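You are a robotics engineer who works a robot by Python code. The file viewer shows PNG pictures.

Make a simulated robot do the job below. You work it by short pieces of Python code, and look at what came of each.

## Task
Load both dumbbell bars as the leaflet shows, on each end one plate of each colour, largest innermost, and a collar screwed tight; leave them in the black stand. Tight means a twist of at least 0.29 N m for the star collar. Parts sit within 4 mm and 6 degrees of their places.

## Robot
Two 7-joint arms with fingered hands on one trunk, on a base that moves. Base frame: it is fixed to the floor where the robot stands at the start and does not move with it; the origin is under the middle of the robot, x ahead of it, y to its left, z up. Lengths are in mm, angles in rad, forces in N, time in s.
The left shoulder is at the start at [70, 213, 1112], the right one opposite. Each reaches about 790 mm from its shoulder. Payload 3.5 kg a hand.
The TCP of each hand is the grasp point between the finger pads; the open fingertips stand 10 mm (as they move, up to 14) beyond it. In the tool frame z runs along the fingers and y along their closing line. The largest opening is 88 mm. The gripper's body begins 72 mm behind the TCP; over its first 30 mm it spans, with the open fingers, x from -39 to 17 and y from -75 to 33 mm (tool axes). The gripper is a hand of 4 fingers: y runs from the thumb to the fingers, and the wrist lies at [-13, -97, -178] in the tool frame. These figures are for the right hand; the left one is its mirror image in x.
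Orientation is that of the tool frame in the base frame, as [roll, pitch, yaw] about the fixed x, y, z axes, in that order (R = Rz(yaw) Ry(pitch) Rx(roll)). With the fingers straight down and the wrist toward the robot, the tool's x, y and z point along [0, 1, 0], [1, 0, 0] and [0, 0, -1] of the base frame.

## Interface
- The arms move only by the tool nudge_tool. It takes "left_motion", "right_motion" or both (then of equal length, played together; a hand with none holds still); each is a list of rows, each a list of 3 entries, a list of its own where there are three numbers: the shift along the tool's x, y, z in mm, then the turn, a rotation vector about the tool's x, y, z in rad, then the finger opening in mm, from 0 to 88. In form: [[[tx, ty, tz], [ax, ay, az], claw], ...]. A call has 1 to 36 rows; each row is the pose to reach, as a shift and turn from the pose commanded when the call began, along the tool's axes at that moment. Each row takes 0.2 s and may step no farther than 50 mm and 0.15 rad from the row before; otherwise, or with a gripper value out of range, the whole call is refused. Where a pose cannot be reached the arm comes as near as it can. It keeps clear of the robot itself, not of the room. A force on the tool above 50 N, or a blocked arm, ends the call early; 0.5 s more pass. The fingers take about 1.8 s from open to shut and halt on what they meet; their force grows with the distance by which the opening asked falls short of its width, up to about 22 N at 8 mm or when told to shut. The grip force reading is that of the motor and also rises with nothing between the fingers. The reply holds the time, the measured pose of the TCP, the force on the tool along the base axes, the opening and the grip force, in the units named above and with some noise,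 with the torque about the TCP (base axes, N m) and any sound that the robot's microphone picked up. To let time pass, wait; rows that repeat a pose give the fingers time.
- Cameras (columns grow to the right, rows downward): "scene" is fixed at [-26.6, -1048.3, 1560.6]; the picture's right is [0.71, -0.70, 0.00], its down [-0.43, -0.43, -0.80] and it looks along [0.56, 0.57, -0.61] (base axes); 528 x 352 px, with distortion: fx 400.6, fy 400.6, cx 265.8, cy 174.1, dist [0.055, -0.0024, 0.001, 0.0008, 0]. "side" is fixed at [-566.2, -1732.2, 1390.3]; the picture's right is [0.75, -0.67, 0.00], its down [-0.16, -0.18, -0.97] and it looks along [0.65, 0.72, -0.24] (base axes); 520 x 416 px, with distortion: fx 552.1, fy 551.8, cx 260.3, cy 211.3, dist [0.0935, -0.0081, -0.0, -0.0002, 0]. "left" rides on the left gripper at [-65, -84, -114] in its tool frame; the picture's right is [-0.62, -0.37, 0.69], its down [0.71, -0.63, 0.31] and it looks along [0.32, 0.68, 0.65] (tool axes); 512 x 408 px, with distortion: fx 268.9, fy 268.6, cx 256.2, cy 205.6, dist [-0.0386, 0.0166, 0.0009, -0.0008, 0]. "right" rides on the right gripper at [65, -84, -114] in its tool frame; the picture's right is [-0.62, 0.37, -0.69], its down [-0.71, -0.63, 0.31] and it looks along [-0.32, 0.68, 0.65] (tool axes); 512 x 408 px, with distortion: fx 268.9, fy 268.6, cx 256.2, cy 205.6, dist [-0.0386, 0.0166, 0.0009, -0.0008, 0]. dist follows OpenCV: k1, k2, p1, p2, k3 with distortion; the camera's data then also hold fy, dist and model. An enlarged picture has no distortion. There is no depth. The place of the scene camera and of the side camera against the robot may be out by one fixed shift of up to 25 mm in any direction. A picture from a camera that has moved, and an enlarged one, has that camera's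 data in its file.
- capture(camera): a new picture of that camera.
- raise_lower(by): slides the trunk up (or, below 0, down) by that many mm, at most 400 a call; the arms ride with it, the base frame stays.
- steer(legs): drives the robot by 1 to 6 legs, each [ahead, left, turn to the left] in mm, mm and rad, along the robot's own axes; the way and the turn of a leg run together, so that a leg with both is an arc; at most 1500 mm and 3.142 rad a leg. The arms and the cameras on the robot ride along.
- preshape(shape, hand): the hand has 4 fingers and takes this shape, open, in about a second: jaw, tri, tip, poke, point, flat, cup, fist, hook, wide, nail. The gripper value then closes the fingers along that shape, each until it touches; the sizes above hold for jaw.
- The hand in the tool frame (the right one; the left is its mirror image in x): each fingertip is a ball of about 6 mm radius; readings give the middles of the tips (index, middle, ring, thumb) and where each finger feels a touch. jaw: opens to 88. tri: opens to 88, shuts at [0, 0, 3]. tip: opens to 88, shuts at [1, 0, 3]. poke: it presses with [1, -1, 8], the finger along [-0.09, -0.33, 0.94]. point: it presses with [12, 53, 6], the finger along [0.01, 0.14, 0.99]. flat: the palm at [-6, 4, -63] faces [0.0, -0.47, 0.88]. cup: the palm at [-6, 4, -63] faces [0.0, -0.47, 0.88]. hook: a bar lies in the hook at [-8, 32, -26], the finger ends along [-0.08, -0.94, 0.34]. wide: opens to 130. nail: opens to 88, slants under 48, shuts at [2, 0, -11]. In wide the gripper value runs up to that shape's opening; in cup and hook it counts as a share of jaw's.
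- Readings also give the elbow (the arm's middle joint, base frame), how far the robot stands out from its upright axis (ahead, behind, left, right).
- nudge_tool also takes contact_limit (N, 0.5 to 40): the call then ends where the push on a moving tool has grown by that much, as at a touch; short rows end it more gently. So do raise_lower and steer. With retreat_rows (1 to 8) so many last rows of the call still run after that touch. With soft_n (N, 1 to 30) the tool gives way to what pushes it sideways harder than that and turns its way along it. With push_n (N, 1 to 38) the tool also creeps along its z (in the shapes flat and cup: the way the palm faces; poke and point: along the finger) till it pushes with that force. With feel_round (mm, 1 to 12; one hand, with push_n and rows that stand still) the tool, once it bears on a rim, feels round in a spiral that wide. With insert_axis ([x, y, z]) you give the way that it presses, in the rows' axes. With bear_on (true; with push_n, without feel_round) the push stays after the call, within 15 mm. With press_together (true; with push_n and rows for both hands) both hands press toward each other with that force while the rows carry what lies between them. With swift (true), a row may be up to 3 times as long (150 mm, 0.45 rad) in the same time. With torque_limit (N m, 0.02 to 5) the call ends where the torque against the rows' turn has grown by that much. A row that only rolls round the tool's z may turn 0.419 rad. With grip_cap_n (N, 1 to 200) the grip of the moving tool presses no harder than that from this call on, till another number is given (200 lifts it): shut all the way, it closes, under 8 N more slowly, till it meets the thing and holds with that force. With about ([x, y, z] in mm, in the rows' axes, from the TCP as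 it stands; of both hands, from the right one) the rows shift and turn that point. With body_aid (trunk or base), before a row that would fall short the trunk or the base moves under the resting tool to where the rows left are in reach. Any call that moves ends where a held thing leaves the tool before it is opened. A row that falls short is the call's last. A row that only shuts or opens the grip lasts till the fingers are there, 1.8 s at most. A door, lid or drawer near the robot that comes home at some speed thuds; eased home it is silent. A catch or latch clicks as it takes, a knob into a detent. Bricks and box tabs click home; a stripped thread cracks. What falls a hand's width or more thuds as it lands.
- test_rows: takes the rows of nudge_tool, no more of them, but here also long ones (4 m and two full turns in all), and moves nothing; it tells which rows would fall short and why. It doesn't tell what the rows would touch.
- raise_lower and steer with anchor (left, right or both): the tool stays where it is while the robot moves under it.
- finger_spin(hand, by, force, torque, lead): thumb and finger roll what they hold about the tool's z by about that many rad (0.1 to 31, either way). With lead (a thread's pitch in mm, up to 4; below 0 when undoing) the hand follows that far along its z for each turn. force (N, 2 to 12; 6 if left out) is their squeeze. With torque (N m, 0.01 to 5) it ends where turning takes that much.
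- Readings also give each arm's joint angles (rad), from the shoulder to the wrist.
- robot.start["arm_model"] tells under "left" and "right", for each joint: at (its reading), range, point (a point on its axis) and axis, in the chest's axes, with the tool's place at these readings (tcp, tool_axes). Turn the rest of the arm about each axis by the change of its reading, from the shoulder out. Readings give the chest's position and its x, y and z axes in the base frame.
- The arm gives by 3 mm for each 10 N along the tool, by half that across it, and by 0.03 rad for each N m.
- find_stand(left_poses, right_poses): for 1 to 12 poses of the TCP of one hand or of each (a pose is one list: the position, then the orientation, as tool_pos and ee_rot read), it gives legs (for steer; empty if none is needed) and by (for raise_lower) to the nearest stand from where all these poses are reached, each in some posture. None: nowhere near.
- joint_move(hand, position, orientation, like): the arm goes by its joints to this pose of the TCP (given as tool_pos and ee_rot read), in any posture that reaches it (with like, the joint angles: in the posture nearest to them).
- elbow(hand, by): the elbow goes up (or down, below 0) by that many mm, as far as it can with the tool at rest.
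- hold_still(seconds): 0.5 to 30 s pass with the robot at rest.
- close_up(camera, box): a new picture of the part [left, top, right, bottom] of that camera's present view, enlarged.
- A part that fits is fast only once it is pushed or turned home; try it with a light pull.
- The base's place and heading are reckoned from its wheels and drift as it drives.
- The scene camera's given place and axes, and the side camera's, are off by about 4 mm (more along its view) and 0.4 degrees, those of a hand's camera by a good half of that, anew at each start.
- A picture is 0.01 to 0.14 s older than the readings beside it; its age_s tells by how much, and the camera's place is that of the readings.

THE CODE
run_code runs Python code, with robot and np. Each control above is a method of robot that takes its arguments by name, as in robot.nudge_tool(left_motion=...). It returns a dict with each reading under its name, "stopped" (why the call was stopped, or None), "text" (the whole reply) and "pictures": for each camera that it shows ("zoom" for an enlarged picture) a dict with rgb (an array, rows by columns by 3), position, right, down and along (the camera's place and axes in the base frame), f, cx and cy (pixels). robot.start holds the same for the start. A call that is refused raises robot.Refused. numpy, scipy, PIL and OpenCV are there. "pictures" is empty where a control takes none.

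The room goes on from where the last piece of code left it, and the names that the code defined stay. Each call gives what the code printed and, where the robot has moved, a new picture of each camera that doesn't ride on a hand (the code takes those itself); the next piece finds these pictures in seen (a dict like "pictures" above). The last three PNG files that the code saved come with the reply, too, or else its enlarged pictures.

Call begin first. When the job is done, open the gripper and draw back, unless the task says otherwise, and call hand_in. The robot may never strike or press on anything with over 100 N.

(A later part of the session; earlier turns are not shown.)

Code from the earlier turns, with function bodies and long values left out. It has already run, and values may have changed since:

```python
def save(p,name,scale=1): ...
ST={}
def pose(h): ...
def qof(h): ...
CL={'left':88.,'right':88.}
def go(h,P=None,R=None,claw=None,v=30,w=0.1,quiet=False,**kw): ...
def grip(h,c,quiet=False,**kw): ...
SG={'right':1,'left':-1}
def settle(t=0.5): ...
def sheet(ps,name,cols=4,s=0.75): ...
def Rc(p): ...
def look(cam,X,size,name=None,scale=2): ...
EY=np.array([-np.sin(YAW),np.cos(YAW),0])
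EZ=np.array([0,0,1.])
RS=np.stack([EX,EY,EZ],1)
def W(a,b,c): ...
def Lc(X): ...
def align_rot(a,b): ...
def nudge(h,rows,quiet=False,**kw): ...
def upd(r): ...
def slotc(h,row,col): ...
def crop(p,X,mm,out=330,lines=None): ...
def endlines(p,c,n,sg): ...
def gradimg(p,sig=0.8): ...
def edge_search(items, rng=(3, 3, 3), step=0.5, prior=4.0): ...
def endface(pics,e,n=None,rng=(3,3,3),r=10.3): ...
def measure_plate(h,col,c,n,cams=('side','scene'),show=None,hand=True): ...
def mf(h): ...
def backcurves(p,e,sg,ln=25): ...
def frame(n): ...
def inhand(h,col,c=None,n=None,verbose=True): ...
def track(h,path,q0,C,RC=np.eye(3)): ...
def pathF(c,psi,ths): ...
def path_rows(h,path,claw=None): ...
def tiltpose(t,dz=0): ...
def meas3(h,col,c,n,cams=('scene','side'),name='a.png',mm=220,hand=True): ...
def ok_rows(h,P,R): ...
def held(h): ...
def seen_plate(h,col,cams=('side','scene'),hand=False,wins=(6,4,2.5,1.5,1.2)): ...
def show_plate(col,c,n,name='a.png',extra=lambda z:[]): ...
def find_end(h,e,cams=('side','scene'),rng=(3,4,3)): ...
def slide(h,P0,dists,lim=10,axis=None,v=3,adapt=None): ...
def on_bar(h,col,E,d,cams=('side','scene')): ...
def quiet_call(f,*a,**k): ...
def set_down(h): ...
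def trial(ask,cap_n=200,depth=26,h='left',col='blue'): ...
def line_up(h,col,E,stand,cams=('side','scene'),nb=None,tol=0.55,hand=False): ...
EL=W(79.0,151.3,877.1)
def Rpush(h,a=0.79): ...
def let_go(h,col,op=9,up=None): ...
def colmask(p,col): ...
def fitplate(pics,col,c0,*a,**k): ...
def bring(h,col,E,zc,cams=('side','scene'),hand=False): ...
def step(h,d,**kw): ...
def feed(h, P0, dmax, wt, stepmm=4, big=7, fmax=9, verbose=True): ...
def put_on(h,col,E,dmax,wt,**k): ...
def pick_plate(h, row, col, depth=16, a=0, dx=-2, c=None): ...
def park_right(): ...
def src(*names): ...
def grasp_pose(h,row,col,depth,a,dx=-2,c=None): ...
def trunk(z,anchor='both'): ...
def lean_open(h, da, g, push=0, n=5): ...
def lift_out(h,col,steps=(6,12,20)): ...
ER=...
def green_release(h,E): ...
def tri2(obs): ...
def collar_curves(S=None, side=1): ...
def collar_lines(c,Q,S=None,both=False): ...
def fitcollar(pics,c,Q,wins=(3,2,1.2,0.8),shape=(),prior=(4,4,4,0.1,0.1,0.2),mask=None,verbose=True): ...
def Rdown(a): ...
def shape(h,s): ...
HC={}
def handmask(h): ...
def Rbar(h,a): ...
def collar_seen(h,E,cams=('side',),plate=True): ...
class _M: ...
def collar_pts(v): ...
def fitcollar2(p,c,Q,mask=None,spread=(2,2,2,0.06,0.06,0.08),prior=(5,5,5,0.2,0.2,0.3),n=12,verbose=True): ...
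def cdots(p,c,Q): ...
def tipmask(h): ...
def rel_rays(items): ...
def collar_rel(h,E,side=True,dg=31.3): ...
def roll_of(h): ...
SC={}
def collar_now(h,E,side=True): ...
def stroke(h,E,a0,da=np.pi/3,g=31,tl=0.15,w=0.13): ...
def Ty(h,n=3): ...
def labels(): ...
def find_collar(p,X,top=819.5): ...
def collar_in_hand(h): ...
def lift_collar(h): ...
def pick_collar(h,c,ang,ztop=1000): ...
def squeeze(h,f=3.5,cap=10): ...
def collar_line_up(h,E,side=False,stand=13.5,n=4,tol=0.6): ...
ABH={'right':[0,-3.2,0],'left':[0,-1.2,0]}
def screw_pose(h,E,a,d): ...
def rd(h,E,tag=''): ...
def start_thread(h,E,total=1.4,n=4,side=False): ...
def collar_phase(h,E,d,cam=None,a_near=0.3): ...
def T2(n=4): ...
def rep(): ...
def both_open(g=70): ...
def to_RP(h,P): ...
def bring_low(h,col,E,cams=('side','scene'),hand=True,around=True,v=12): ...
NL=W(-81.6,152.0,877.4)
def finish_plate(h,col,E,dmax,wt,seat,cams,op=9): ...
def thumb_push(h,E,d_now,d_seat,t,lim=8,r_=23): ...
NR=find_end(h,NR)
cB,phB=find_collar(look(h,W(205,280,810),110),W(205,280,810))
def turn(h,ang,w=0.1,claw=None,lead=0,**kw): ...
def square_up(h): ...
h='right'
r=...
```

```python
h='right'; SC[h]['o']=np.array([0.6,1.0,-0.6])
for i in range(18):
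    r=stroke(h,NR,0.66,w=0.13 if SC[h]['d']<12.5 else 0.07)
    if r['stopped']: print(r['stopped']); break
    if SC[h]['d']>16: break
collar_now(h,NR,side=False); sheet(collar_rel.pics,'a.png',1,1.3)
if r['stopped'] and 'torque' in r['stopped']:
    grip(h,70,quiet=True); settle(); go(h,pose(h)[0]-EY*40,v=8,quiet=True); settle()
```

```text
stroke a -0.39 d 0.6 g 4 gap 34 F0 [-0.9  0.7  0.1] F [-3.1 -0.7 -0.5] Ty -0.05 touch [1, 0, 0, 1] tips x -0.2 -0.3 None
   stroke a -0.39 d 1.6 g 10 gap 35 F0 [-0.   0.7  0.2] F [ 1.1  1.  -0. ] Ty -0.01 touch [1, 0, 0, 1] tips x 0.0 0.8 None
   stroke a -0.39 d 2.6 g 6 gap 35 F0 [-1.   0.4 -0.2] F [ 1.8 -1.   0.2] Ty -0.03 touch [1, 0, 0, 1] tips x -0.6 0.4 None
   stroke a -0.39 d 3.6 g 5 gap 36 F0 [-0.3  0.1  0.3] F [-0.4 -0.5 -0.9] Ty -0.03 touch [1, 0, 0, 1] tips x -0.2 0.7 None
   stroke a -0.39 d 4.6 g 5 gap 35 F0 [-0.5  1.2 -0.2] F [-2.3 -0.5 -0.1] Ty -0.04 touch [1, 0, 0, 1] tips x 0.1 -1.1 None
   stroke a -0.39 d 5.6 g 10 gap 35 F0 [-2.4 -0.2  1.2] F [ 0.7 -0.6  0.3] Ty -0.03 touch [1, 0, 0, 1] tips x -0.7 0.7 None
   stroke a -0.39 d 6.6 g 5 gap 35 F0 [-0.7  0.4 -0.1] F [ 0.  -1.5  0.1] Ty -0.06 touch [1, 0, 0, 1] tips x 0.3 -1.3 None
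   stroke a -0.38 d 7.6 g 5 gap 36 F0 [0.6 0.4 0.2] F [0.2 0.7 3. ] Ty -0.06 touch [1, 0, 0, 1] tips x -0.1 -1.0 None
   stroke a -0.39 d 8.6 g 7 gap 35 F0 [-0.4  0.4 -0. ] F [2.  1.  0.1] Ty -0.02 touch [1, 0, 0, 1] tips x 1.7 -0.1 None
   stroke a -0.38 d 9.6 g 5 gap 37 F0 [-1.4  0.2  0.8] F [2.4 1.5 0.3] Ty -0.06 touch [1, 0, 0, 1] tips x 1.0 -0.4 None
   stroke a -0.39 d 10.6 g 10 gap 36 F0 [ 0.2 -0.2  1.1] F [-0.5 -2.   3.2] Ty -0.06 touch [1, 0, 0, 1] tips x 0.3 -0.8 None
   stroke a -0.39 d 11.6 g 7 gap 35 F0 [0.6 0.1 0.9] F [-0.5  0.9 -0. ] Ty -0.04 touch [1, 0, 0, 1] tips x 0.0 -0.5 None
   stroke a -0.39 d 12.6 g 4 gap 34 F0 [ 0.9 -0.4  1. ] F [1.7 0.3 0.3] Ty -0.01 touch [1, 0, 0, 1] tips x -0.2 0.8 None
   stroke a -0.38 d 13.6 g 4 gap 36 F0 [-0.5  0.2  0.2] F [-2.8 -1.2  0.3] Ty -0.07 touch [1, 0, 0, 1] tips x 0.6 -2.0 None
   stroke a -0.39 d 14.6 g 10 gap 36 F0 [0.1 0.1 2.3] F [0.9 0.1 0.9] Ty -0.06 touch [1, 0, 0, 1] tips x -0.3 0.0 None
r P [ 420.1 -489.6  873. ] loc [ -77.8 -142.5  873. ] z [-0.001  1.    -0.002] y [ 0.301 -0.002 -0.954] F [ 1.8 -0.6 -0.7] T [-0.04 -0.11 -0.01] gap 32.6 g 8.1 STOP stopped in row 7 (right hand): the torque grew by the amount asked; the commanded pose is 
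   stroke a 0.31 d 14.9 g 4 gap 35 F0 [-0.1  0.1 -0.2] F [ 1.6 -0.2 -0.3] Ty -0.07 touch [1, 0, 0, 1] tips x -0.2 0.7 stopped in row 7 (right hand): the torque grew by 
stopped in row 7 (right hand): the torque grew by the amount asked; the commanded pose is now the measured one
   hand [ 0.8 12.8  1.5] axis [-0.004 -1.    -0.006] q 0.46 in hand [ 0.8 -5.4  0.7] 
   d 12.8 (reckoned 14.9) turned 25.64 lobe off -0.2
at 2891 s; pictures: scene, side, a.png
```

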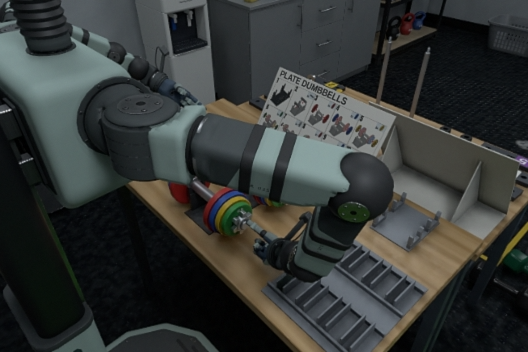

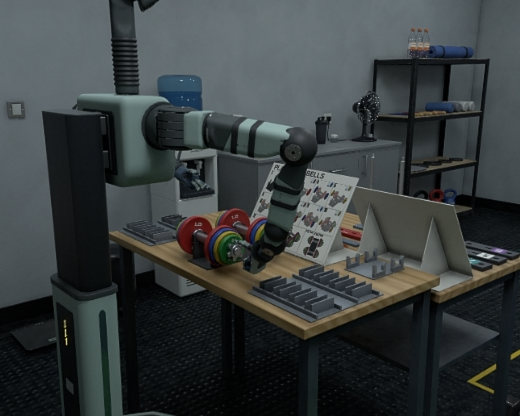

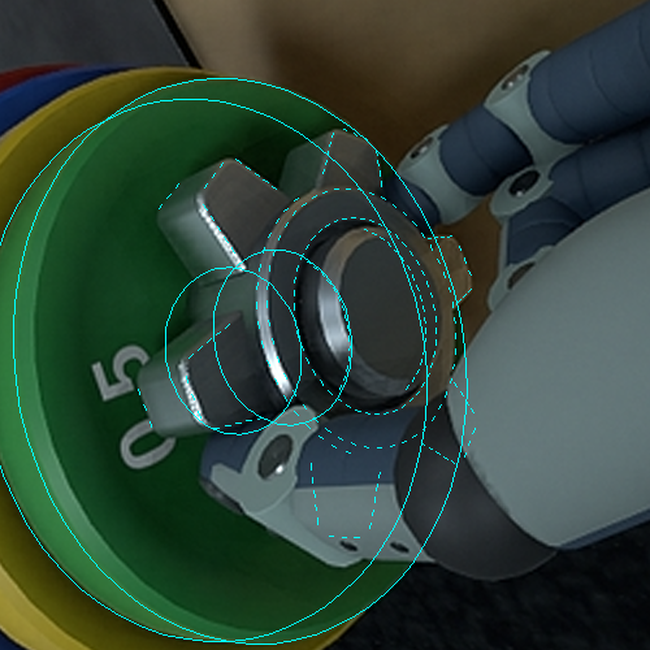

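```python
h='left'
go(h,W(90,240,1000),Rdown(np.radians(-21)),claw=66,v=15,w=0.1,quiet=True); settle()
R=Rdown(np.radians(-21))
if ok_rows(h,cB+EZ*4,R):
    ok=pick_collar(h,cB,np.radians(-21),ztop=960); print(ok)
    if ok:
        go(h,[*pose(h)[0][:2],985],v=15,quiet=True); go(h,W(90,230,990),v=15,quiet=True); settle()
        go(h,W(75,215,985),Rbar(h,0.7),v=15,w=0.07,quiet=True); settle(); print(qof(h))
        go(h,W(50,205,900),Rbar(h,0.2),v=15,w=0.08,quiet=True); settle(); print(qof(h))
        go(h,W(-81,195,885),Rbar(h,0.0),v=12,quiet=True); settle(); print(qof(h))
        go(h,W(-81,190,877),Rbar(h,-0.6),v=12,w=0.07,quiet=True); settle(); print(qof(h),Lc(ST[h+'_elbow']).round(0),ST["left joints allow a turn about the tool's z of"])
        collar_in_hand(h); save(collar_in_hand.pic,'c.png')
```

```text
collar at [202.7 281.4 809.8] lobe at 9.3 deg, score 0.61
   34.0 9.8 [-0.2, 22.3, 3.5] [0.6, -25.6, 2.8] [[-0.6, 19.0, 2.6], None, None, [0.2, -21.0, 2.8]] [-0.  -0.1  0. ]
   collar in hand [-1.2 -3.5  3.9] axis [ 0.01   0.004 -1.   ] lobe 120.8 q 0.54 loc [201.2 279.6 835.5] [0.007 0.015 1.   ]
   F [-0.3  0.  -1.8] 10.1
True
[ 1.525  1.264  0.974  1.712  0.031 -0.574  0.265]
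[ 1.414  1.061  0.929  1.522  0.157 -0.703  0.565]
[ 1.401  1.293  0.834  1.848  0.291 -0.581  0.49 ]
[ 1.412  1.054  0.836  1.634  0.538 -0.915  0.901] [-175.  449. 1209.] [2.618, -1.222]
   collar in hand [ 0.1 -1.8  3.7] axis [ 0.01   0.009 -1.   ] lobe 120.3 q 0.59 loc [-80.5 187.1 879.2] [-0.015  1.     0.   ]
at 2939 s; pictures: scene, side, b.png, a.png, c.png
```

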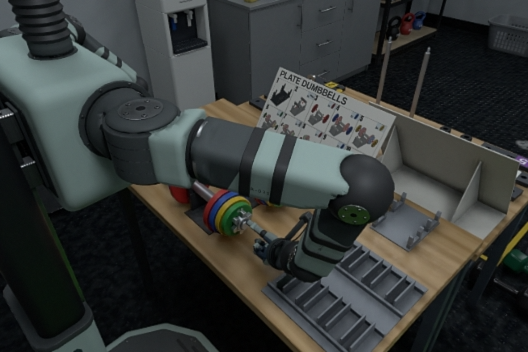

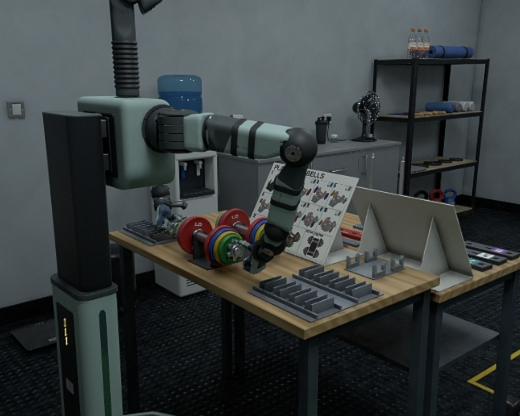

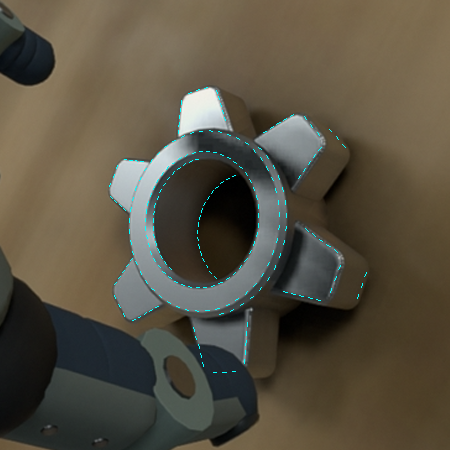

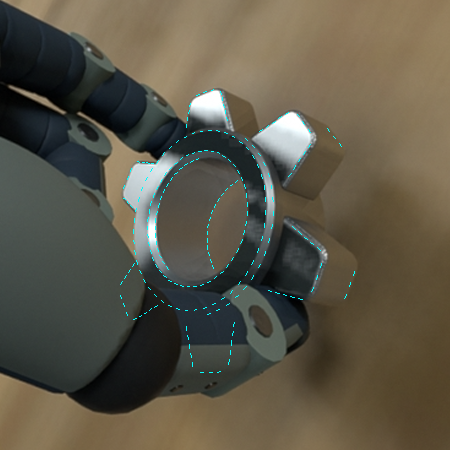

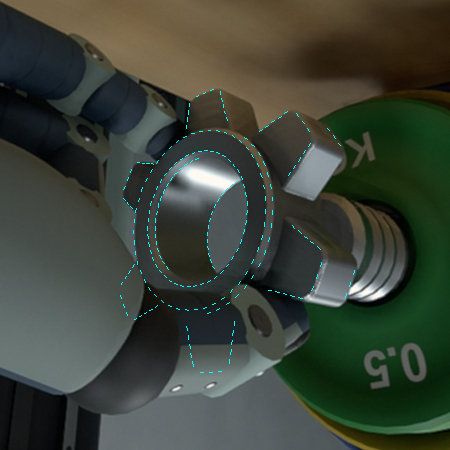

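```python
h='left'
print(collar_line_up(h,NL,side=False,stand=13.5,tol=0.5,n=5)); rd(h,NL)
r=nudge(h,[[[0,0,0],[0,0,0],0.0]]*12,True,push_n=4); settle(); rd(h,NL,'push'); c,Q=collar_rel(h,NL,side=False); sheet(collar_rel.pics,'b.png',1,1.3)
e=RS.T@(c-NL)
if np.hypot(e[0],e[2])<1.3 and e[1]<11.5 and mf(h)[1]>2:
    print(start_thread(h,NL,side=False),start_thread.e,start_thread.d,qof(h))
```

```text
hand [-3.3 31.7  1.6] axis [-0.014  1.     0.001] q 0.56 in hand [-0.7 -2.8  2.2] 
   hand [ 0.5 15.7  0.3] axis [-0.024  1.     0.008] q 0.52 in hand [-2.  -6.4  0.9] 
   hand [ 0.7 14.5  0.2] axis [-0.03   1.    -0.001] q 0.50 in hand [-1.8 -7.   0.7] 
   hand [-0.1 13.8 -0.2] axis [-0.033  0.999 -0.005] q 0.50 in hand [-2.  -5.   2.1] 
True
    pin [ 1.6 15.9 -1.5] F [ 0.5 -0.  -0.8] T [0.01 0.   0.03] gap 34.0 tips [0.9, 21.3, 3.0] [-1.1, -25.8, 2.5]
   push pin [ 1.4 12.2 -1.4] F [ 1.8  4.  -1. ] T [0.   0.   0.02] gap 34.3 tips [0.6, 20.6, 3.6] [-1.1, -25.8, 2.5]
   hand [0.1 9.9 0.2] axis [-0.016  1.     0.012] q 0.54 in hand [-1.6 -6.1  2.3] 
   a -0.25 pin [ 0.6 12.  -1.4] F [-0.5  4.  -1. ] T [-0.02  0.04  0.  ] gap 33.8 tips [-0.1, 20.1, 3.7] [1.7, -26.1, 3.1]
   a 0.09 pin [ 0.5 10.9 -2.3] F [-0.4  3.8 -1. ] T [ 0.01  0.05 -0.01] gap 33.8 tips [-0.1, 20.1, 3.7] [1.7, -26.1, 3.1]
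   a 0.44 pin [ 1.7 11.2 -1.9] F [-0.3  3.8 -0.8] T [-0.06  0.03 -0.03] gap 33.8 tips [-0.1, 20.1, 3.7] [-0.2, -26.2, 3.1]
   a 0.79 pin [ 1.5 10.1 -3.1] F [ 0.   4.3 -0.6] T [ 0.04  0.01 -0.01] gap 34.1 tips [-0.1, 20.1, 3.7] [0.0, -25.6, 2.0]
   pull pin [ 1.4 10.3 -3. ] F [ 0.4  3.3 -1.6] T [0.01 0.03 0.01] gap 34.2 tips [-0.1, 20.1, 3.7] [0.0, -25.6, 2.0]
   pull pin [ 1.8  9.5 -0.8] F [-0.1 -1.2 -2.4] T [-0.    0.05  0.01] gap 34.2 tips [-0.1, 20.1, 3.7] [-0.1, -24.7, 1.6]
   pull pin [ 1.6  9.8 -0.7] F [ 1.  -2.3 -2.7] T [0.   0.   0.02] gap 34.2 tips [0.4, 21.3, 3.2] [-0.1, -24.7, 1.6]
   hand [-0.7 10.9  1.8] axis [ 0.004  1.    -0.027] q 0.46 in hand [-0.3 -5.  -0.4] 
True [ 1.07  11.085 -2.183] -10.919006976814758 [ 1.073  1.248  0.777  1.894 -0.476 -0.354 -0.105]
at 2957 s; pictures: scene, side, b.png, a.png
```

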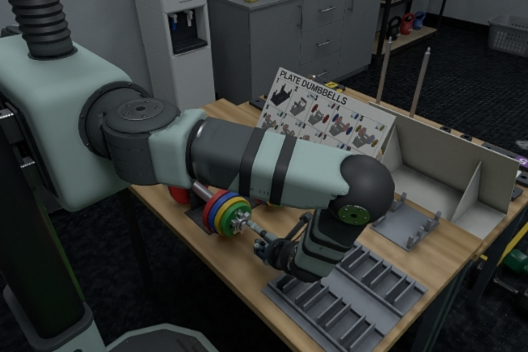

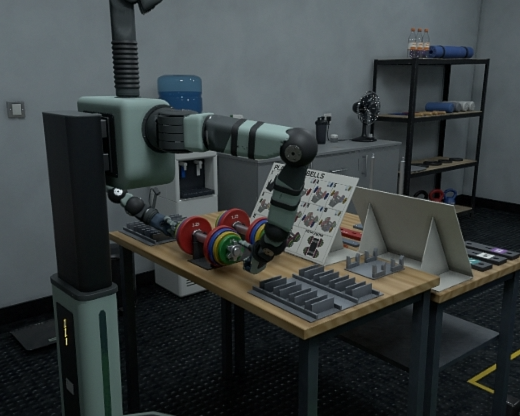

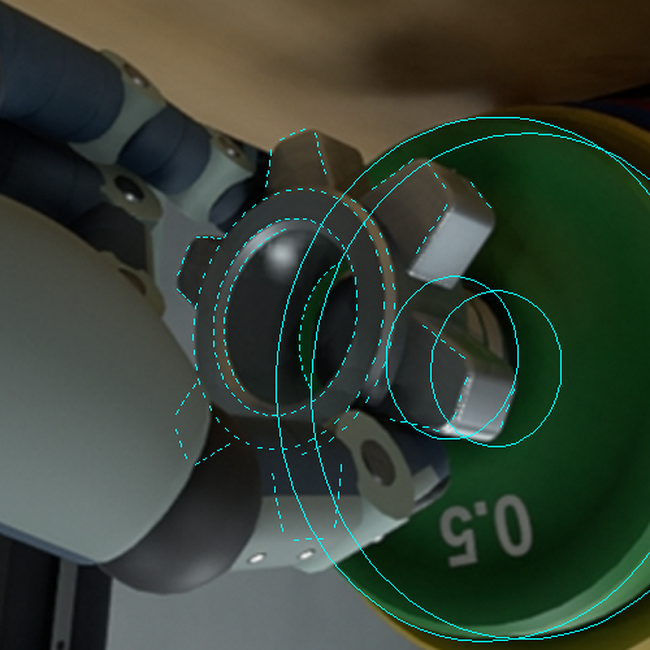

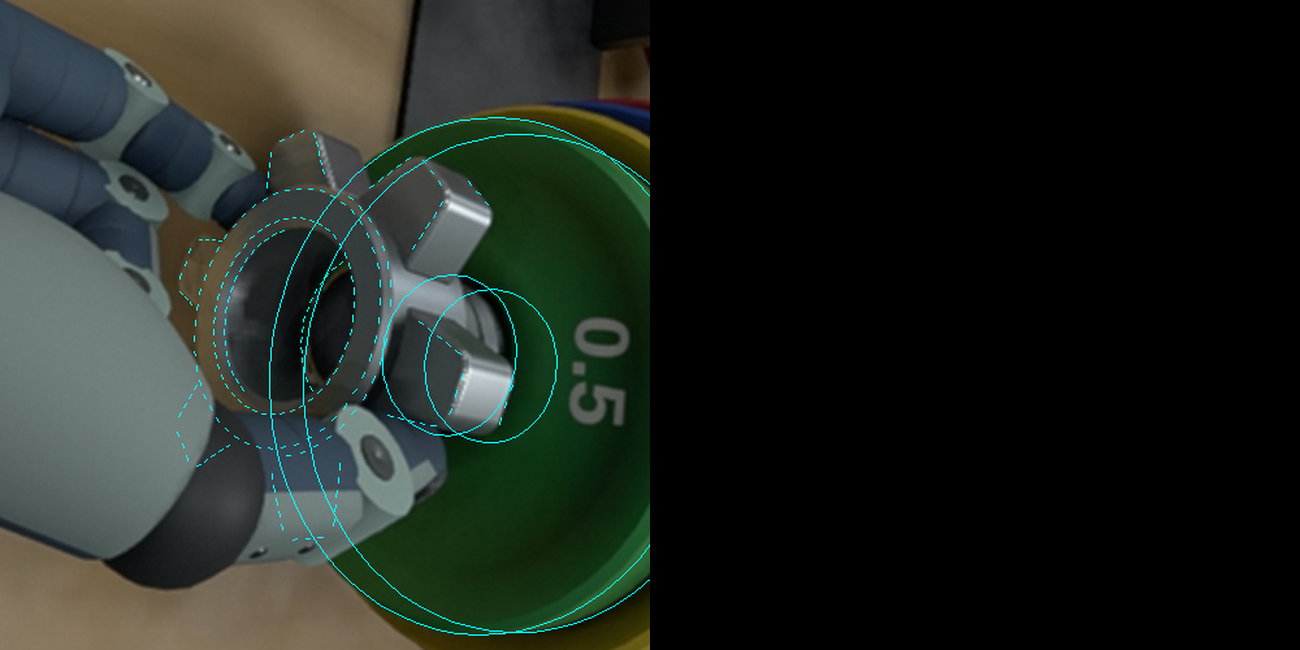

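```python
h='left'
for i in range(3):
    step(h,EY*1.5); settle(); rd(h,NL,'pull')
    if mf(h)[1]<-3.8: break
if mf(h)[1]<-3.8:
    step(h,-EY*3); settle(); print(mf(h).round(1))
    SC[h]=dict(o=np.array([1.3,0.5,-1.3]),d=-8.6,p=6.0,n=1.4)
    r=stroke(h,NL,0.79-np.pi/3,da=0.9)
    for i in range(7):
        if r['stopped']: break
        r=stroke(h,NL,-0.41)
    collar_now(h,NL,side=False)
else: collar_rel(h,NL,side=False)
sheet(collar_rel.pics,'a.png',1,1.3)
```

```text
pull pin [ 2.  11.5 -1.7] F [ 1.  -4.4 -0.8] T [0.03 0.05 0.03] gap 32.7 tips [0.4, 21.3, 3.2] [-0.3, -25.5, 2.6]
[ 1.5 -1.   0.9]
   stroke a 0.65 d -7.7 g 8 gap 36 F0 [-1.5 -0.7 -0.1] F [-2.8 -1.1 -0.2] Ty -0.05 touch [1, 0, 0, 1] tips x 0.3 1.3 None
   stroke a 0.64 d -6.7 g 4 gap 34 F0 [-1.2  0.6  0.6] F [-0.7 -1.3 -0.1] Ty -0.02 touch [1, 0, 0, 1] tips x -0.1 1.4 None
   stroke a 0.64 d -5.7 g 9 gap 34 F0 [-0.5 -0.7 -0.1] F [-0.3 -1.2  0.2] Ty -0.05 touch [1, 0, 0, 1] tips x 0.3 -0.2 None
   stroke a 0.64 d -4.7 g 10 gap 35 F0 [-0.5 -0.8 -0.1] F [-2.1 -2.  -0.2] Ty -0.06 touch [1, 0, 0, 1] tips x -0.2 -0.2 None
   stroke a 0.63 d -3.7 g 4 gap 37 F0 [-1.4 -0.4  0.6] F [ 1.3 -0.3  0.8] Ty -0.01 touch [1, 0, 0, 1] tips x -0.1 -0.3 None
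   stroke a 0.64 d -2.7 g 5 gap 35 F0 [-1.5 -0.4 -0.4] F [ 0.7 -0.1  0.7] Ty 0.05 touch [1, 0, 0, 1] tips x 0.1 -0.4 None
   stroke a 0.65 d -1.7 g 5 gap 34 F0 [-2.3 -0.1  0.4] F [-2.1 -1.5  0.4] Ty -0.05 touch [1, 0, 0, 1] tips x 0.5 0.4 None
   stroke a 0.63 d -0.7 g 6 gap 35 F0 [-0.4 -0.1  0.4] F [0.3 0.3 0.1] Ty -0.04 touch [1, 0, 0, 1] tips x -0.4 -0.1 None
   hand [ 0.1  1.4 -0.1] axis [-0.012  1.    -0.003] q 0.44 in hand [-1.5 -5.  -0. ] 
   d -1.4 (reckoned -0.7) turned 9.64 lobe off -0.2
at 3028 s; pictures: scene, side, a.png
```

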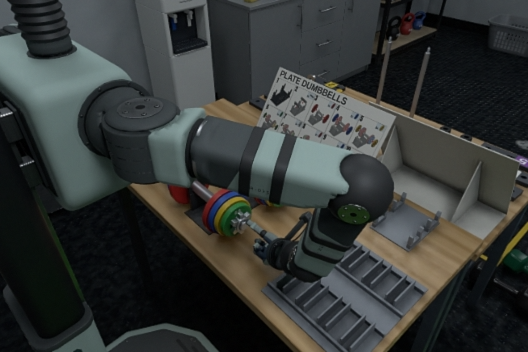

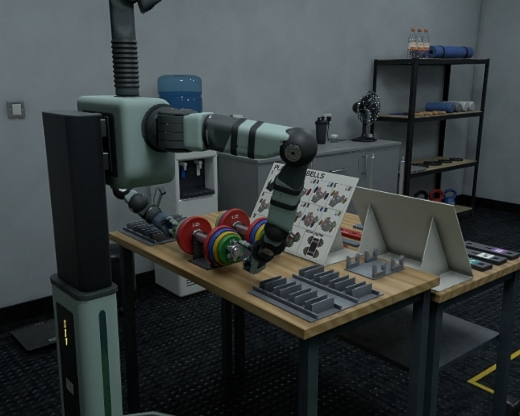

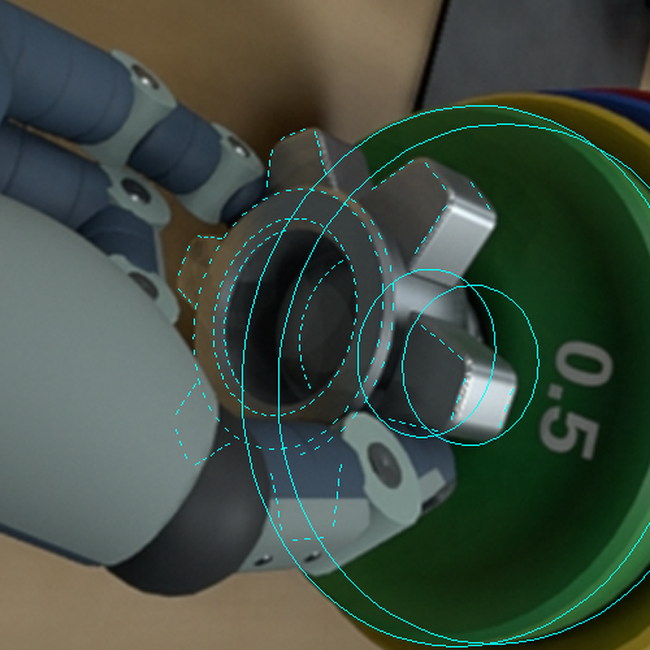

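```python
h='left'; SC[h]['d']=-1.1; SC[h]['o']=np.array([0.7,1.5,-1.2])
for i in range(19):
    r=stroke(h,NL,-0.41,w=0.13 if SC[h]['d']<12 else 0.07)
    if r['stopped']: print(r['stopped']); break
    if SC[h]['d']>16: break
collar_now(h,NL,side=False); p1=collar_rel.pics
a,c=collar_phase('right',NR,15); sheet(p1+[collar_phase.pic],'a.png',2,1)
```

```text
stroke a 0.64 d -0.1 g 4 gap 36 F0 [1.8 0.  0.1] F [ 0.9 -0.   0.2] Ty -0.02 touch [1, 0, 0, 1] tips x 0.3 1.4 None
   stroke a 0.64 d 0.9 g 10 gap 35 F0 [ 2.2 -0.1  0.5] F [1.3 0.2 2.4] Ty -0.04 touch [1, 0, 0, 1] tips x 0.3 -1.6 None
   stroke a 0.63 d 1.9 g 10 gap 34 F0 [-0.2 -0.9  0. ] F [-0.1 -1.4  0.1] Ty -0.04 touch [1, 0, 0, 1] tips x 0.7 1.2 None
   stroke a 0.63 d 2.9 g 4 gap 37 F0 [ 0.9 -0.4  0.7] F [ 0.8 -0.8  0.1] Ty 0.04 touch [1, 0, 0, 1] tips x 0.1 0.1 None
   stroke a 0.64 d 3.9 g 10 gap 35 F0 [ 0.7 -0.2  1.4] F [-0.5  0.8  2.8] Ty -0.06 touch [1, 0, 0, 1] tips x -0.6 -0.6 None
   stroke a 0.64 d 4.9 g 8 gap 36 F0 [-0.6 -0.2  0. ] F [-0.9 -1.5  0.4] Ty 0.01 touch [1, 0, 0, 1] tips x 0.7 1.0 None
   stroke a 0.64 d 5.9 g 10 gap 35 F0 [ 1.9 -0.1  1.6] F [ 0.7  0.7 -0.2] Ty -0.06 touch [1, 0, 0, 1] tips x 0.0 -0.4 None
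   stroke a 0.64 d 6.9 g 5 gap 36 F0 [ 0.1 -0.6 -0.1] F [ 2.3 -0.3 -0.3] Ty -0.04 touch [1, 0, 0, 1] tips x 0.6 -0.7 None
   stroke a 0.64 d 7.9 g 6 gap 36 F0 [ 1.2 -0.3  1. ] F [ 0.8 -0.6 -1.7] Ty -0.01 touch [1, 0, 0, 1] tips x 0.0 -0.2 None
   stroke a 0.63 d 8.9 g 10 gap 35 F0 [-1.1 -0.5  0.4] F [-1.4 -1.9 -0.1] Ty -0.03 touch [1, 0, 0, 1] tips x -0.8 -0.1 None
   stroke a 0.64 d 9.9 g 4 gap 36 F0 [0.  0.  0.3] F [ 1.2 -0.3  0.6] Ty -0.05 touch [1, 0, 0, 1] tips x 0.5 0.7 None
   stroke a 0.64 d 10.9 g 4 gap 36 F0 [ 0.7 -0.3  1.2] F [ 1.7 -0.8  0.3] Ty -0.07 touch [1, 0, 0, 1] tips x -0.6 -0.8 None
   stroke a 0.64 d 11.9 g 4 gap 35 F0 [ 1.  -0.5 -0. ] F [ 1.   0.3 -0.4] Ty -0.01 touch [1, 0, 0, 1] tips x -0.3 0.0 None
   stroke a 0.64 d 12.9 g 5 gap 36 F0 [1.2 0.1 0.4] F [-1.7 -0.6  1.2] Ty -0.02 touch [1, 0, 0, 1] tips x -0.1 0.1 None
   stroke a 0.63 d 13.9 g 5 gap 37 F0 [ 1.7 -0.2 -0.4] F [ 1.6 -0.9  0.1] Ty -0.02 touch [1, 0, 0, 1] tips x -1.1 -0.5 None
l P [ 430.2 -206.2  874.4] loc [-80.8 141.  874.4] z [ 0.    -1.     0.001] y [-0.077 -0.001 -0.997] F [-2.1  0.3  0.1] T [ 0.    0.12 -0.02] gap 36.1 g 10.1 STOP stopped in row 6 (left hand): the torque grew by the amount asked; the commanded pose is n
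   stroke a -0.08 d 14.2 g 5 gap 37 F0 [-0.9 -0.5  0.4] F [-1.9 -0.3  0.4] Ty -0.14 touch [1, 0, 0, 1] tips x 0.4 0.1 stopped in row 6 (left hand): the torque grew by t
stopped in row 6 (left hand): the torque grew by the amount asked; the commanded pose is now the measured one
   hand [  0.  -14.1  -0.5] axis [-0.023  1.     0.004] q 0.40 in hand [-0.1 -5.1  1.4] 
   d 14.1 (reckoned 14.2) turned 25.67 lobe off -3.0
   collar [ 0.  14.1 -1.3] notch at a 0.505 score 0.52
at 3167 s; pictures: scene, side, a.png
```

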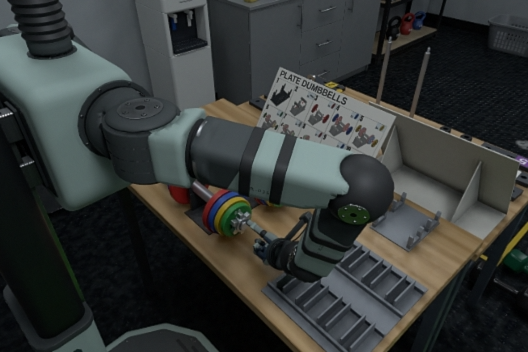

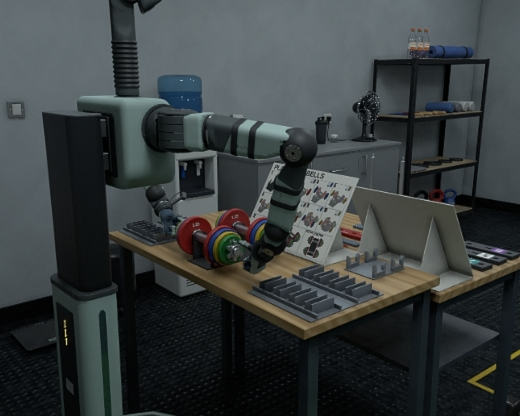

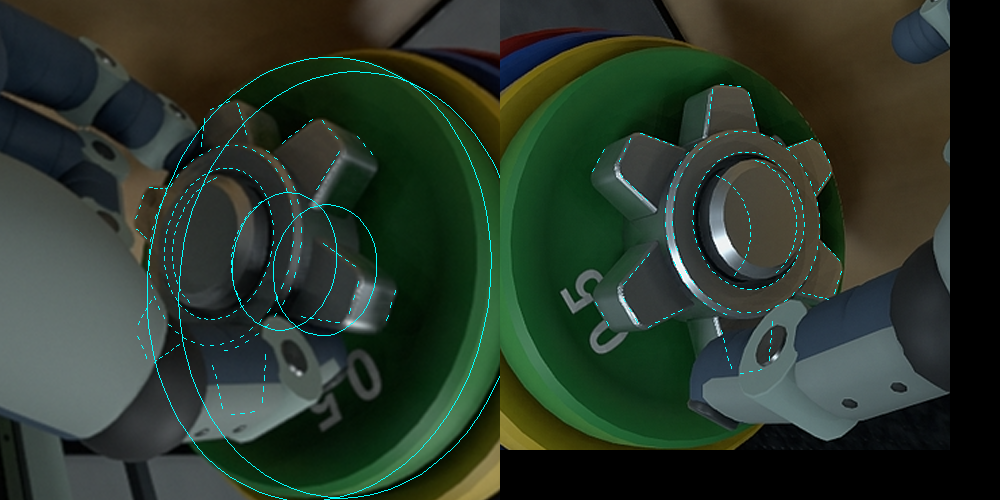

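```python
h='right'; SC[h]['o']=np.array([0.4,0.6,-0.8])
P,R=screw_pose(h,NR,0.5,14.4); r=go(h,P-EY*20,R,claw=70,v=8,quiet=True); r=go(h,P,R,claw=70,v=6,quiet=True,contact_limit=4); settle()
grip(h,0,quiet=True,grip_cap_n=18); grip('left',0,quiet=True,grip_cap_n=18); settle(1.5)
t=rep()
for i in range(16):
    hh='right' if t[0]<t[1] else 'left'; r=turn(hh,0.045,w=0.0225); t=rep()
    if r['stopped'] or t.min()>0.48 or t.max()>0.66: break
sheet([crop(look('right',NR,120),NR+EY*15,110,450),crop(look('left',NL,120),NL-EY*15,110,450)],'a.png',2,1)
```

```text
a R 0.500 L -0.070  T R -0.02 L -0.03 F [-1.5  0.3 -0. ] [ 0.3 -0.   0.2] gap 31.9 30.3 g 7.8 17.7 tips x [0.7, 0.3, 1.1, 0.8]
  a R 0.501 L -0.033  T R -0.05 L 0.03 F [-0.4 -0.2 -0. ] [-0.4  0.6  1.4] gap 31.5 31.3 g 7.9 18.1 tips x [0.7, -0.5, -0.1, -0.5]
  a R 0.455 L -0.034  T R 0.01 L 0.12 F [-3.8  0.1 -0. ] [-1.9  0.3  0. ] gap 29.9 30.0 g 18.3 17.7 tips x [4.7, -0.4, -0.8, -0.1]
  a R 0.416 L -0.034  T R 0.21 L 0.12 F [-2.1  1.2  0. ] [-1.4  0.3  0.2] gap 26.7 29.9 g 17.7 17.8 tips x [1.9, -0.2, -0.8, -1.3]
  a R 0.417 L 0.006  T R 0.24 L 0.21 F [-2.9  0.7 -0.1] [-1.5  0.7 -0.2] gap 26.6 30.0 g 17.9 18.0 tips x [1.0, -0.6, -0.8, -0.7]
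  a R 0.415 L 0.053  T R 0.25 L 0.30 F [-3.   1.1 -0.1] [-0.4  0.7 -0. ] gap 26.6 30.0 g 17.7 17.6 tips x [1.0, -0.6, -0.1, -1.0]
  a R 0.370 L 0.054  T R 0.25 L 0.33 F [ 1.3 -0.3 -0. ] [-0.5  0.8 -0.4] gap 22.5 30.0 g 17.7 17.6 tips x [0.3, -0.8, -0.1, 0.6]
  a R 0.328 L 0.054  T R 0.31 L 0.37 F [-1.9 -1.5 -0.2] [ 0.2  1.5 -0.2] gap 23.1 29.8 g 18.0 18.3 tips x [1.6, 0.4, -0.3, 1.1]
  a R 0.291 L 0.050  T R 0.40 L 0.40 F [-1.8 -2.8  0. ] [-2.5  2.   0.4] gap 23.0 30.8 g 17.9 17.9 tips x [1.6, 0.4, -0.8, 0.0]
  a R 0.244 L 0.054  T R 0.36 L 0.27 F [-0.3 -2.  -0.2] [1.6 1.4 0.1] gap 22.7 29.8 g 17.9 17.7 tips x [1.6, 2.0, 1.5, 0.0]
  a R 0.247 L 0.094  T R 0.49 L 0.36 F [ 0.  -0.1 -0.4] [-0.1 -4.1 -0.2] gap 22.7 30.8 g 18.1 18.4 tips x [3.0, -0.1, -1.2, 0.0]
  a R 0.246 L 0.135  T R 0.48 L 0.53 F [-0.4 -0.4 -0.2] [-1.5 -3.   0.2] gap 22.7 31.4 g 17.9 17.9 tips x [3.0, -0.1, -1.2, 0.3]
at 3208 s; pictures: scene, side, a.png
```

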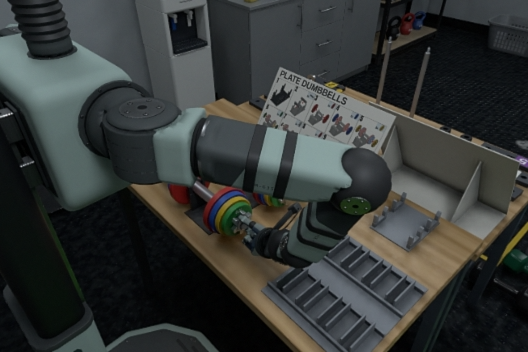

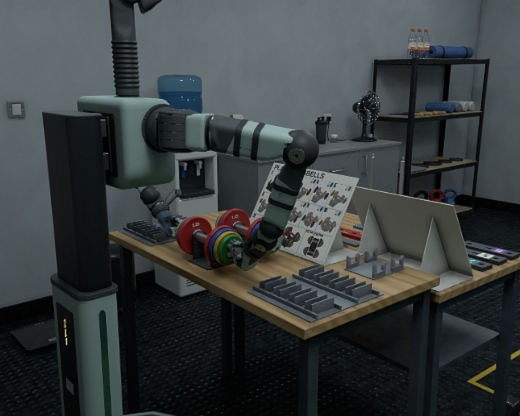

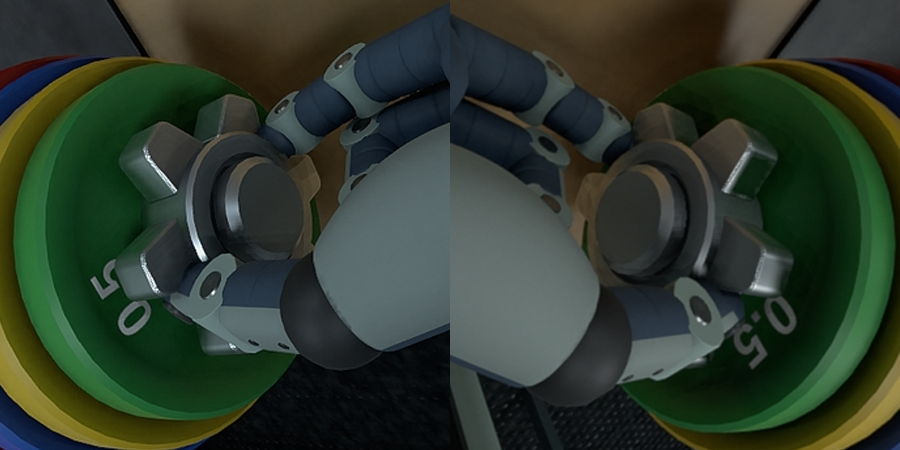

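```python
r=turn('right',0.03,w=0.015); t=rep()
for h in ('left','right'): turn(h,-0.02,w=0.02)
both_open(); rep()
for h in ('left','right'):
    go(h,pose(h)[0]-SG[h]*EY*45,v=8,quiet=True,contact_limit=5); settle()
aR2,cR2=collar_phase('right',NR,15); p1=collar_phase.pic; aL2,cL2=collar_phase('left',NL,14.5); p2=collar_phase.pic
sheet([p1,p2],'a.png',2,1)
```

```text
a R 0.214 L 0.137  T R 0.48 L 0.44 F [-0.4  1.3 -0.2] [-0.5 -3.4 -0.2] gap 22.5 30.5 g 18.1 17.9 tips x [3.0, -0.1, 0.4, 0.3]
None []
  a R 0.219 L 0.129  T R -0.02 L 0.01 F [ 0.1 -0.   0.4] [-0.1  0.2 -0.4] gap 70.6 67.5 g 0.1 0.0 tips x [-0.1, -0.2, 0.3, -0.1]
   collar [ 2.  14.9 -2.7] notch at a 0.332 score 0.51
   collar [  0.1 -13.2   1.1] notch at a 0.092 score 0.47
at 3223 s; pictures: scene, side, a.png
```

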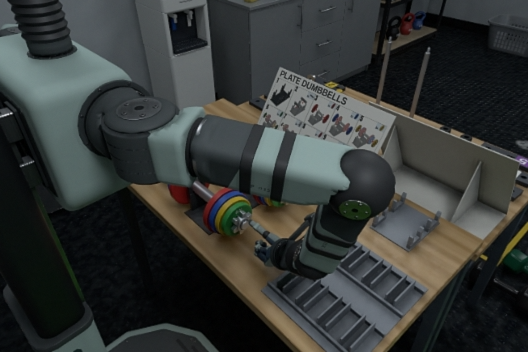

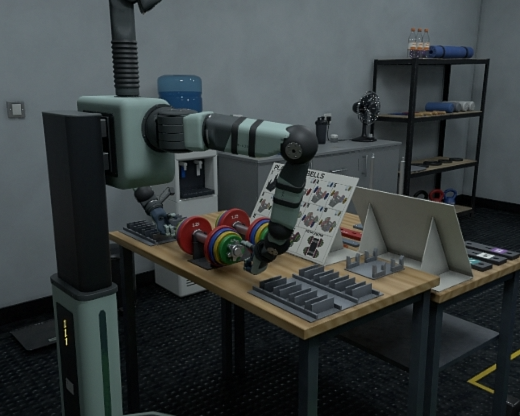

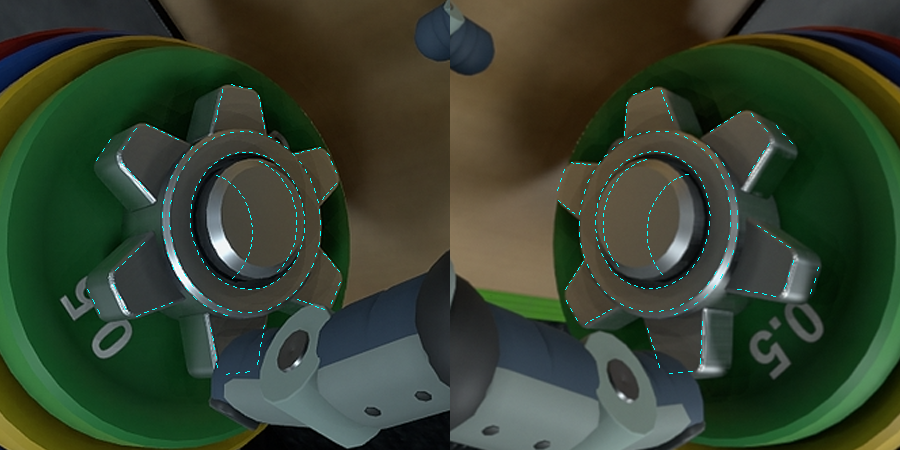

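```python
def phases(E_R,E_L,n=2):
    aa=np.array([[quiet_call(collar_phase,'right',E_R,15)[0],quiet_call(collar_phase,'left',E_L,14.5)[0]] for i in range(n)]).mean(0); print('   notches R %.3f L %.3f  L-R %.3f'%(*aa,aa[1]-aa[0])); return aa
def proof(E_R,E_L,oR,oL,T=0.38):
    a0=phases(E_R,E_L); home={h:pose(h) for h in SG}
    for h,E,a,o in (('right',E_R,a0[0],oR),('left',E_L,a0[1],oL)):
        SC[h]['o']=np.array(o); P,R=screw_pose(h,E,a,14.3)
        go(h,P-SG[h]*EY*20,R,claw=70,v=8,quiet=True); r=go(h,P,R,claw=70,v=6,quiet=True,contact_limit=4); settle()
        if r['stopped']: return
    for h in SG: grip(h,0,quiet=True,grip_cap_n=18)
    settle(1.5); t=rep()
    for i in range(12):
        hh='right' if t[0]<t[1] else 'left'; r=turn(hh,0.03,w=0.015); t=rep()
        if r['stopped'] or t.min()>T or t.max()>0.56: break
    both_open()
    for h in SG: go(h,pose(h)[0]-SG[h]*EY*25,v=8,quiet=True,contact_limit=5); go(h,*home[h],v=8,quiet=True); settle()
    a1=phases(E_R,E_L); print('   turned tighter by %.3f rad in all'%((a1[1]-a1[0])-(a0[1]-a0[0])))
proof(NR,NL,[0.8,0.6,-0.8],[0.7,1.5,-1.2]); save(collar_phase.pic,'a.png')
```

```text
notches R 0.332 L 0.093  L-R -0.239
  a R 0.336 L 0.092  T R -0.06 L -0.01 F [-0.2  1.   0.2] [-0.1  0.2  0.4] gap 33.9 32.9 g 9.0 7.9 tips x [0.0, -0.3, -0.3, -0.1]
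  a R 0.304 L 0.091  T R 0.03 L 0.03 F [ 0.8 -0.4 -0.2] [-0.   0.1  0.2] gap 34.6 33.9 g 7.5 8.6 tips x [0.0, -1.5, 0.3, 1.4]
  a R 0.279 L 0.090  T R 0.08 L 0.04 F [-1.7 -0.2 -0.1] [-0.2  0.6 -0.2] gap 31.4 33.2 g 17.9 7.9 tips x [1.4, -0.8, -0.2, -0.4]
  a R 0.284 L 0.115  T R 0.15 L 0.12 F [-1.7 -0.3 -0. ] [-0.3  0.8  0.4] gap 31.3 31.3 g 18.2 18.2 tips x [0.5, 0.3, -0.3, -0.9]
  a R 0.284 L 0.141  T R 0.20 L 0.23 F [-1.7 -1.7  0.2] [-2.1  0.4 -0.1] gap 31.3 31.2 g 18.2 18.3 tips x [0.5, 0.3, -0.3, 0.1]
  a R 0.256 L 0.140  T R 0.31 L 0.30 F [-1.2 -1.7 -0.2] [-1.8  0.4 -0.1] gap 31.5 31.2 g 17.8 17.9 tips x [1.2, 0.2, -0.3, -0.2]
  a R 0.259 L 0.164  T R 0.38 L 0.42 F [-1.4 -1.6 -0.2] [-0.5  2.   0.2] gap 32.1 30.9 g 18.2 18.3 tips x [1.2, 1.0, -0.3, 0.3]
None []
   notches R 0.323 L 0.096  L-R -0.228
   turned tighter by 0.011 rad in all
at 3263 s; pictures: scene, side, a.png
```

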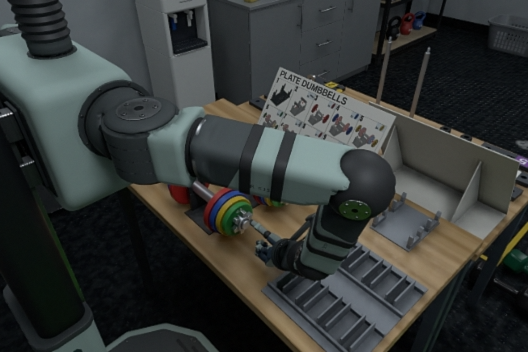

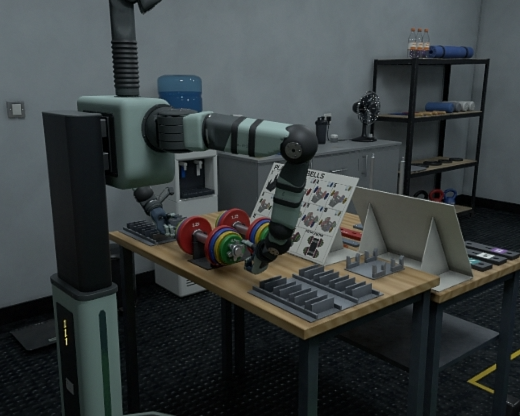

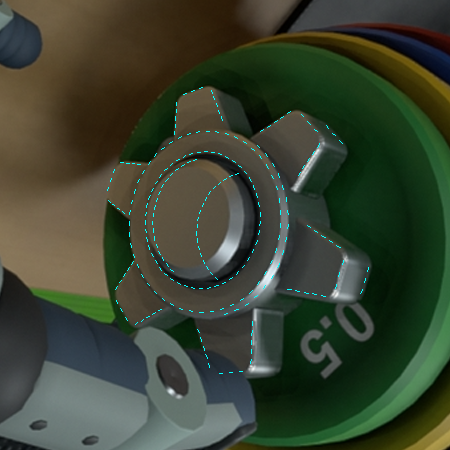

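```python
for h,E in (('right',ER),('left',EL)):
    go(h,pose(h)[0]-SG[h]*EY*15,v=10,quiet=True)
    R=Rbar(h,0.25); P=E-SG[h]*EY*35-R@np.array([0,-2,0]); go(h,P-SG[h]*EY*12,R,v=15,quiet=True); go(h,P,R,v=8,quiet=True,contact_limit=4); settle()
proof(ER,EL,[0.3,0.3,-1.0],[0.7,1.0,-0.1]); save(collar_phase.pic,'a.png')
```

```text
notches R 0.271 L 0.231  L-R -0.040
  a R 0.271 L 0.228  T R -0.01 L 0.06 F [-1.7  1.3  0.3] [0.5 0.1 0.2] gap 33.2 34.9 g 18.1 8.2 tips x [-1.2, -1.1, -0.8, -1.4]
  a R 0.254 L 0.230  T R 0.02 L -0.01 F [-1.5  1.5  2.8] [ 1.9 -0.  -0.1] gap 33.4 32.8 g 18.1 7.8 tips x [-0.1, -1.1, 0.2, -0.2]
  a R 0.252 L 0.252  T R 0.03 L 0.20 F [-1.   0.4  1.6] [-2.  -0.7 -0.1] gap 30.8 32.5 g 18.0 18.0 tips x [-0.1, -1.3, -2.1, -0.5]
  a R 0.224 L 0.252  T R 0.14 L 0.23 F [-1.6  1.1  2.8] [-1.5 -0.8  0. ] gap 30.7 32.5 g 18.2 18.1 tips x [0.6, -1.8, -2.1, -0.5]
  a R 0.197 L 0.252  T R 0.26 L 0.26 F [-2.1  1.2  2.3] [-1.3 -1.   0. ] gap 31.0 32.5 g 18.4 18.0 tips x [0.6, -1.5, -2.1, -1.8]
  a R 0.173 L 0.250  T R 0.35 L 0.26 F [-1.9  1.3  2.6] [-0.8 -0.7 -0. ] gap 31.9 32.4 g 17.9 18.2 tips x [0.4, -1.5, -2.1, -1.8]
  a R 0.173 L 0.277  T R 0.38 L 0.34 F [-2.5  1.6  2.2] [-1.3 -0.9 -0.5] gap 32.0 32.0 g 17.8 18.0 tips x [0.4, 0.3, -0.5, -3.2]
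  a R 0.175 L 0.306  T R 0.46 L 0.42 F [-1.6  0.8  1.8] [-1.5 -0.5  0.1] gap 32.0 31.9 g 17.8 17.8 tips x [0.4, 0.3, -2.2, -3.2]
None []
   notches R 0.258 L 0.249  L-R -0.009
   turned tighter by 0.031 rad in all
at 3317 s; pictures: scene, side, a.png
```

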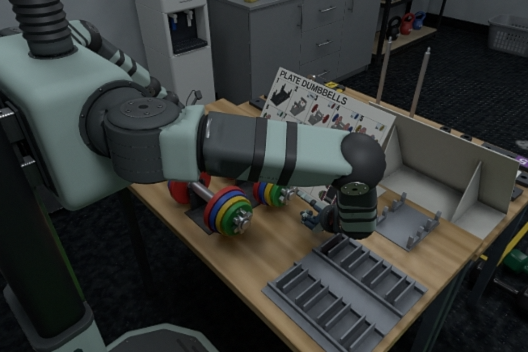

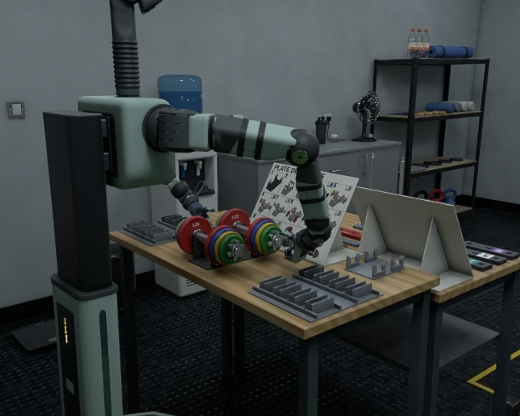

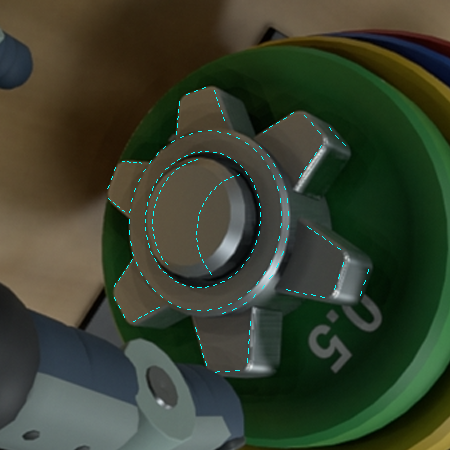

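```python
for h in SG: go(h,pose(h)[0]-SG[h]*EY*25,v=10,quiet=True)
to_RP('left',W(10,260,1040)); to_RP('right',np.array([520,-600,1030.]))
for h in SG: grip(h,88,quiet=True)
if ST['right_elbow'][2]<1420: upd(robot.elbow(hand='right',by=float(1435-ST['right_elbow'][2])))
settle(3)
eF=find_end('right',ER); pf=find_end.pics; eN=find_end('right',NR); pn=find_end.pics
for nm,E,h in (('far R',ER,'right'),('near R',NR,'right'),('far L',EL,'left'),('near L',NL,'left')):
    for col,d in (('red',77.3),('blue',61),('yellow',45.4),('green',31.2)):
        if h=='right' or col=='red': print(nm,end=''); on_bar(h,col,E,d)
X=W(0,0,877)
sheet([crop(look('scene',X,380),X,420,700),crop(look('side',X,380),X,420,700)],'a.png',2,1)
sheet([crop(look('left',W(0,110,877),330),W(0,110,877),330,650),crop(look('right',W(0,-110,877),330),W(0,-110,877),330,650)],'b.png',2,1)
sheet(pf+pn,'c.png',4,0.8)
```

```text
left [ 2.342  1.122  0.639  1.904  0.777 -0.698 -2.271] [311.6, 114.6, 1337.7]
right [ 2.513  0.49  -0.202  1.981 -0.415 -0.644 -1.754] [355.7, -712.4, 1447.0]
   end [  79.7 -154.8  878. ] score 0.32
   end [ -77.3 -154.3  877. ] score 0.33
far R   on bar red [ 79.3 -76.3 876.6] [-0.013  1.     0.001] [89, 94] from end 77.9
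far R   on bar blue [ 79.2 -91.9 878.1] [-0.012  1.     0.008] [92, 89] from end 62.3
far R   on bar yellow [  79.  -109.   876.8] [ 0.012  1.    -0.022] [87, 86] from end 45.2
far R   on bar green [  79.4 -122.7  877.7] [ 0.003  1.    -0.024] [165, 137] from end 31.5
near R   on bar red [-77.5 -72.9 877. ] [-0.02   0.997  0.068] [62, 94] from end 81.0
near R   on bar blue [-78.2 -90.9 877.8] [-0.026  0.999  0.021] [89, 96] from end 63.0
near R   on bar yellow [ -77.7 -107.3  876.5] [-0.005  1.     0.007] [91, 82] from end 46.6
near R   on bar green [ -78.1 -122.7  877.6] [-0.01   1.    -0.019] [174, 137] from end 31.2
far L   on bar red [ 79.4  73.9 876.6] [-0.004  1.    -0.001] [77, 140] from end 77.4
near L   on bar red [-81.4  74.7 876. ] [-0.016  1.    -0.001] [107, 125] from end 77.3
at 3363 s; pictures: scene, side, a.png, b.png, c.png
```

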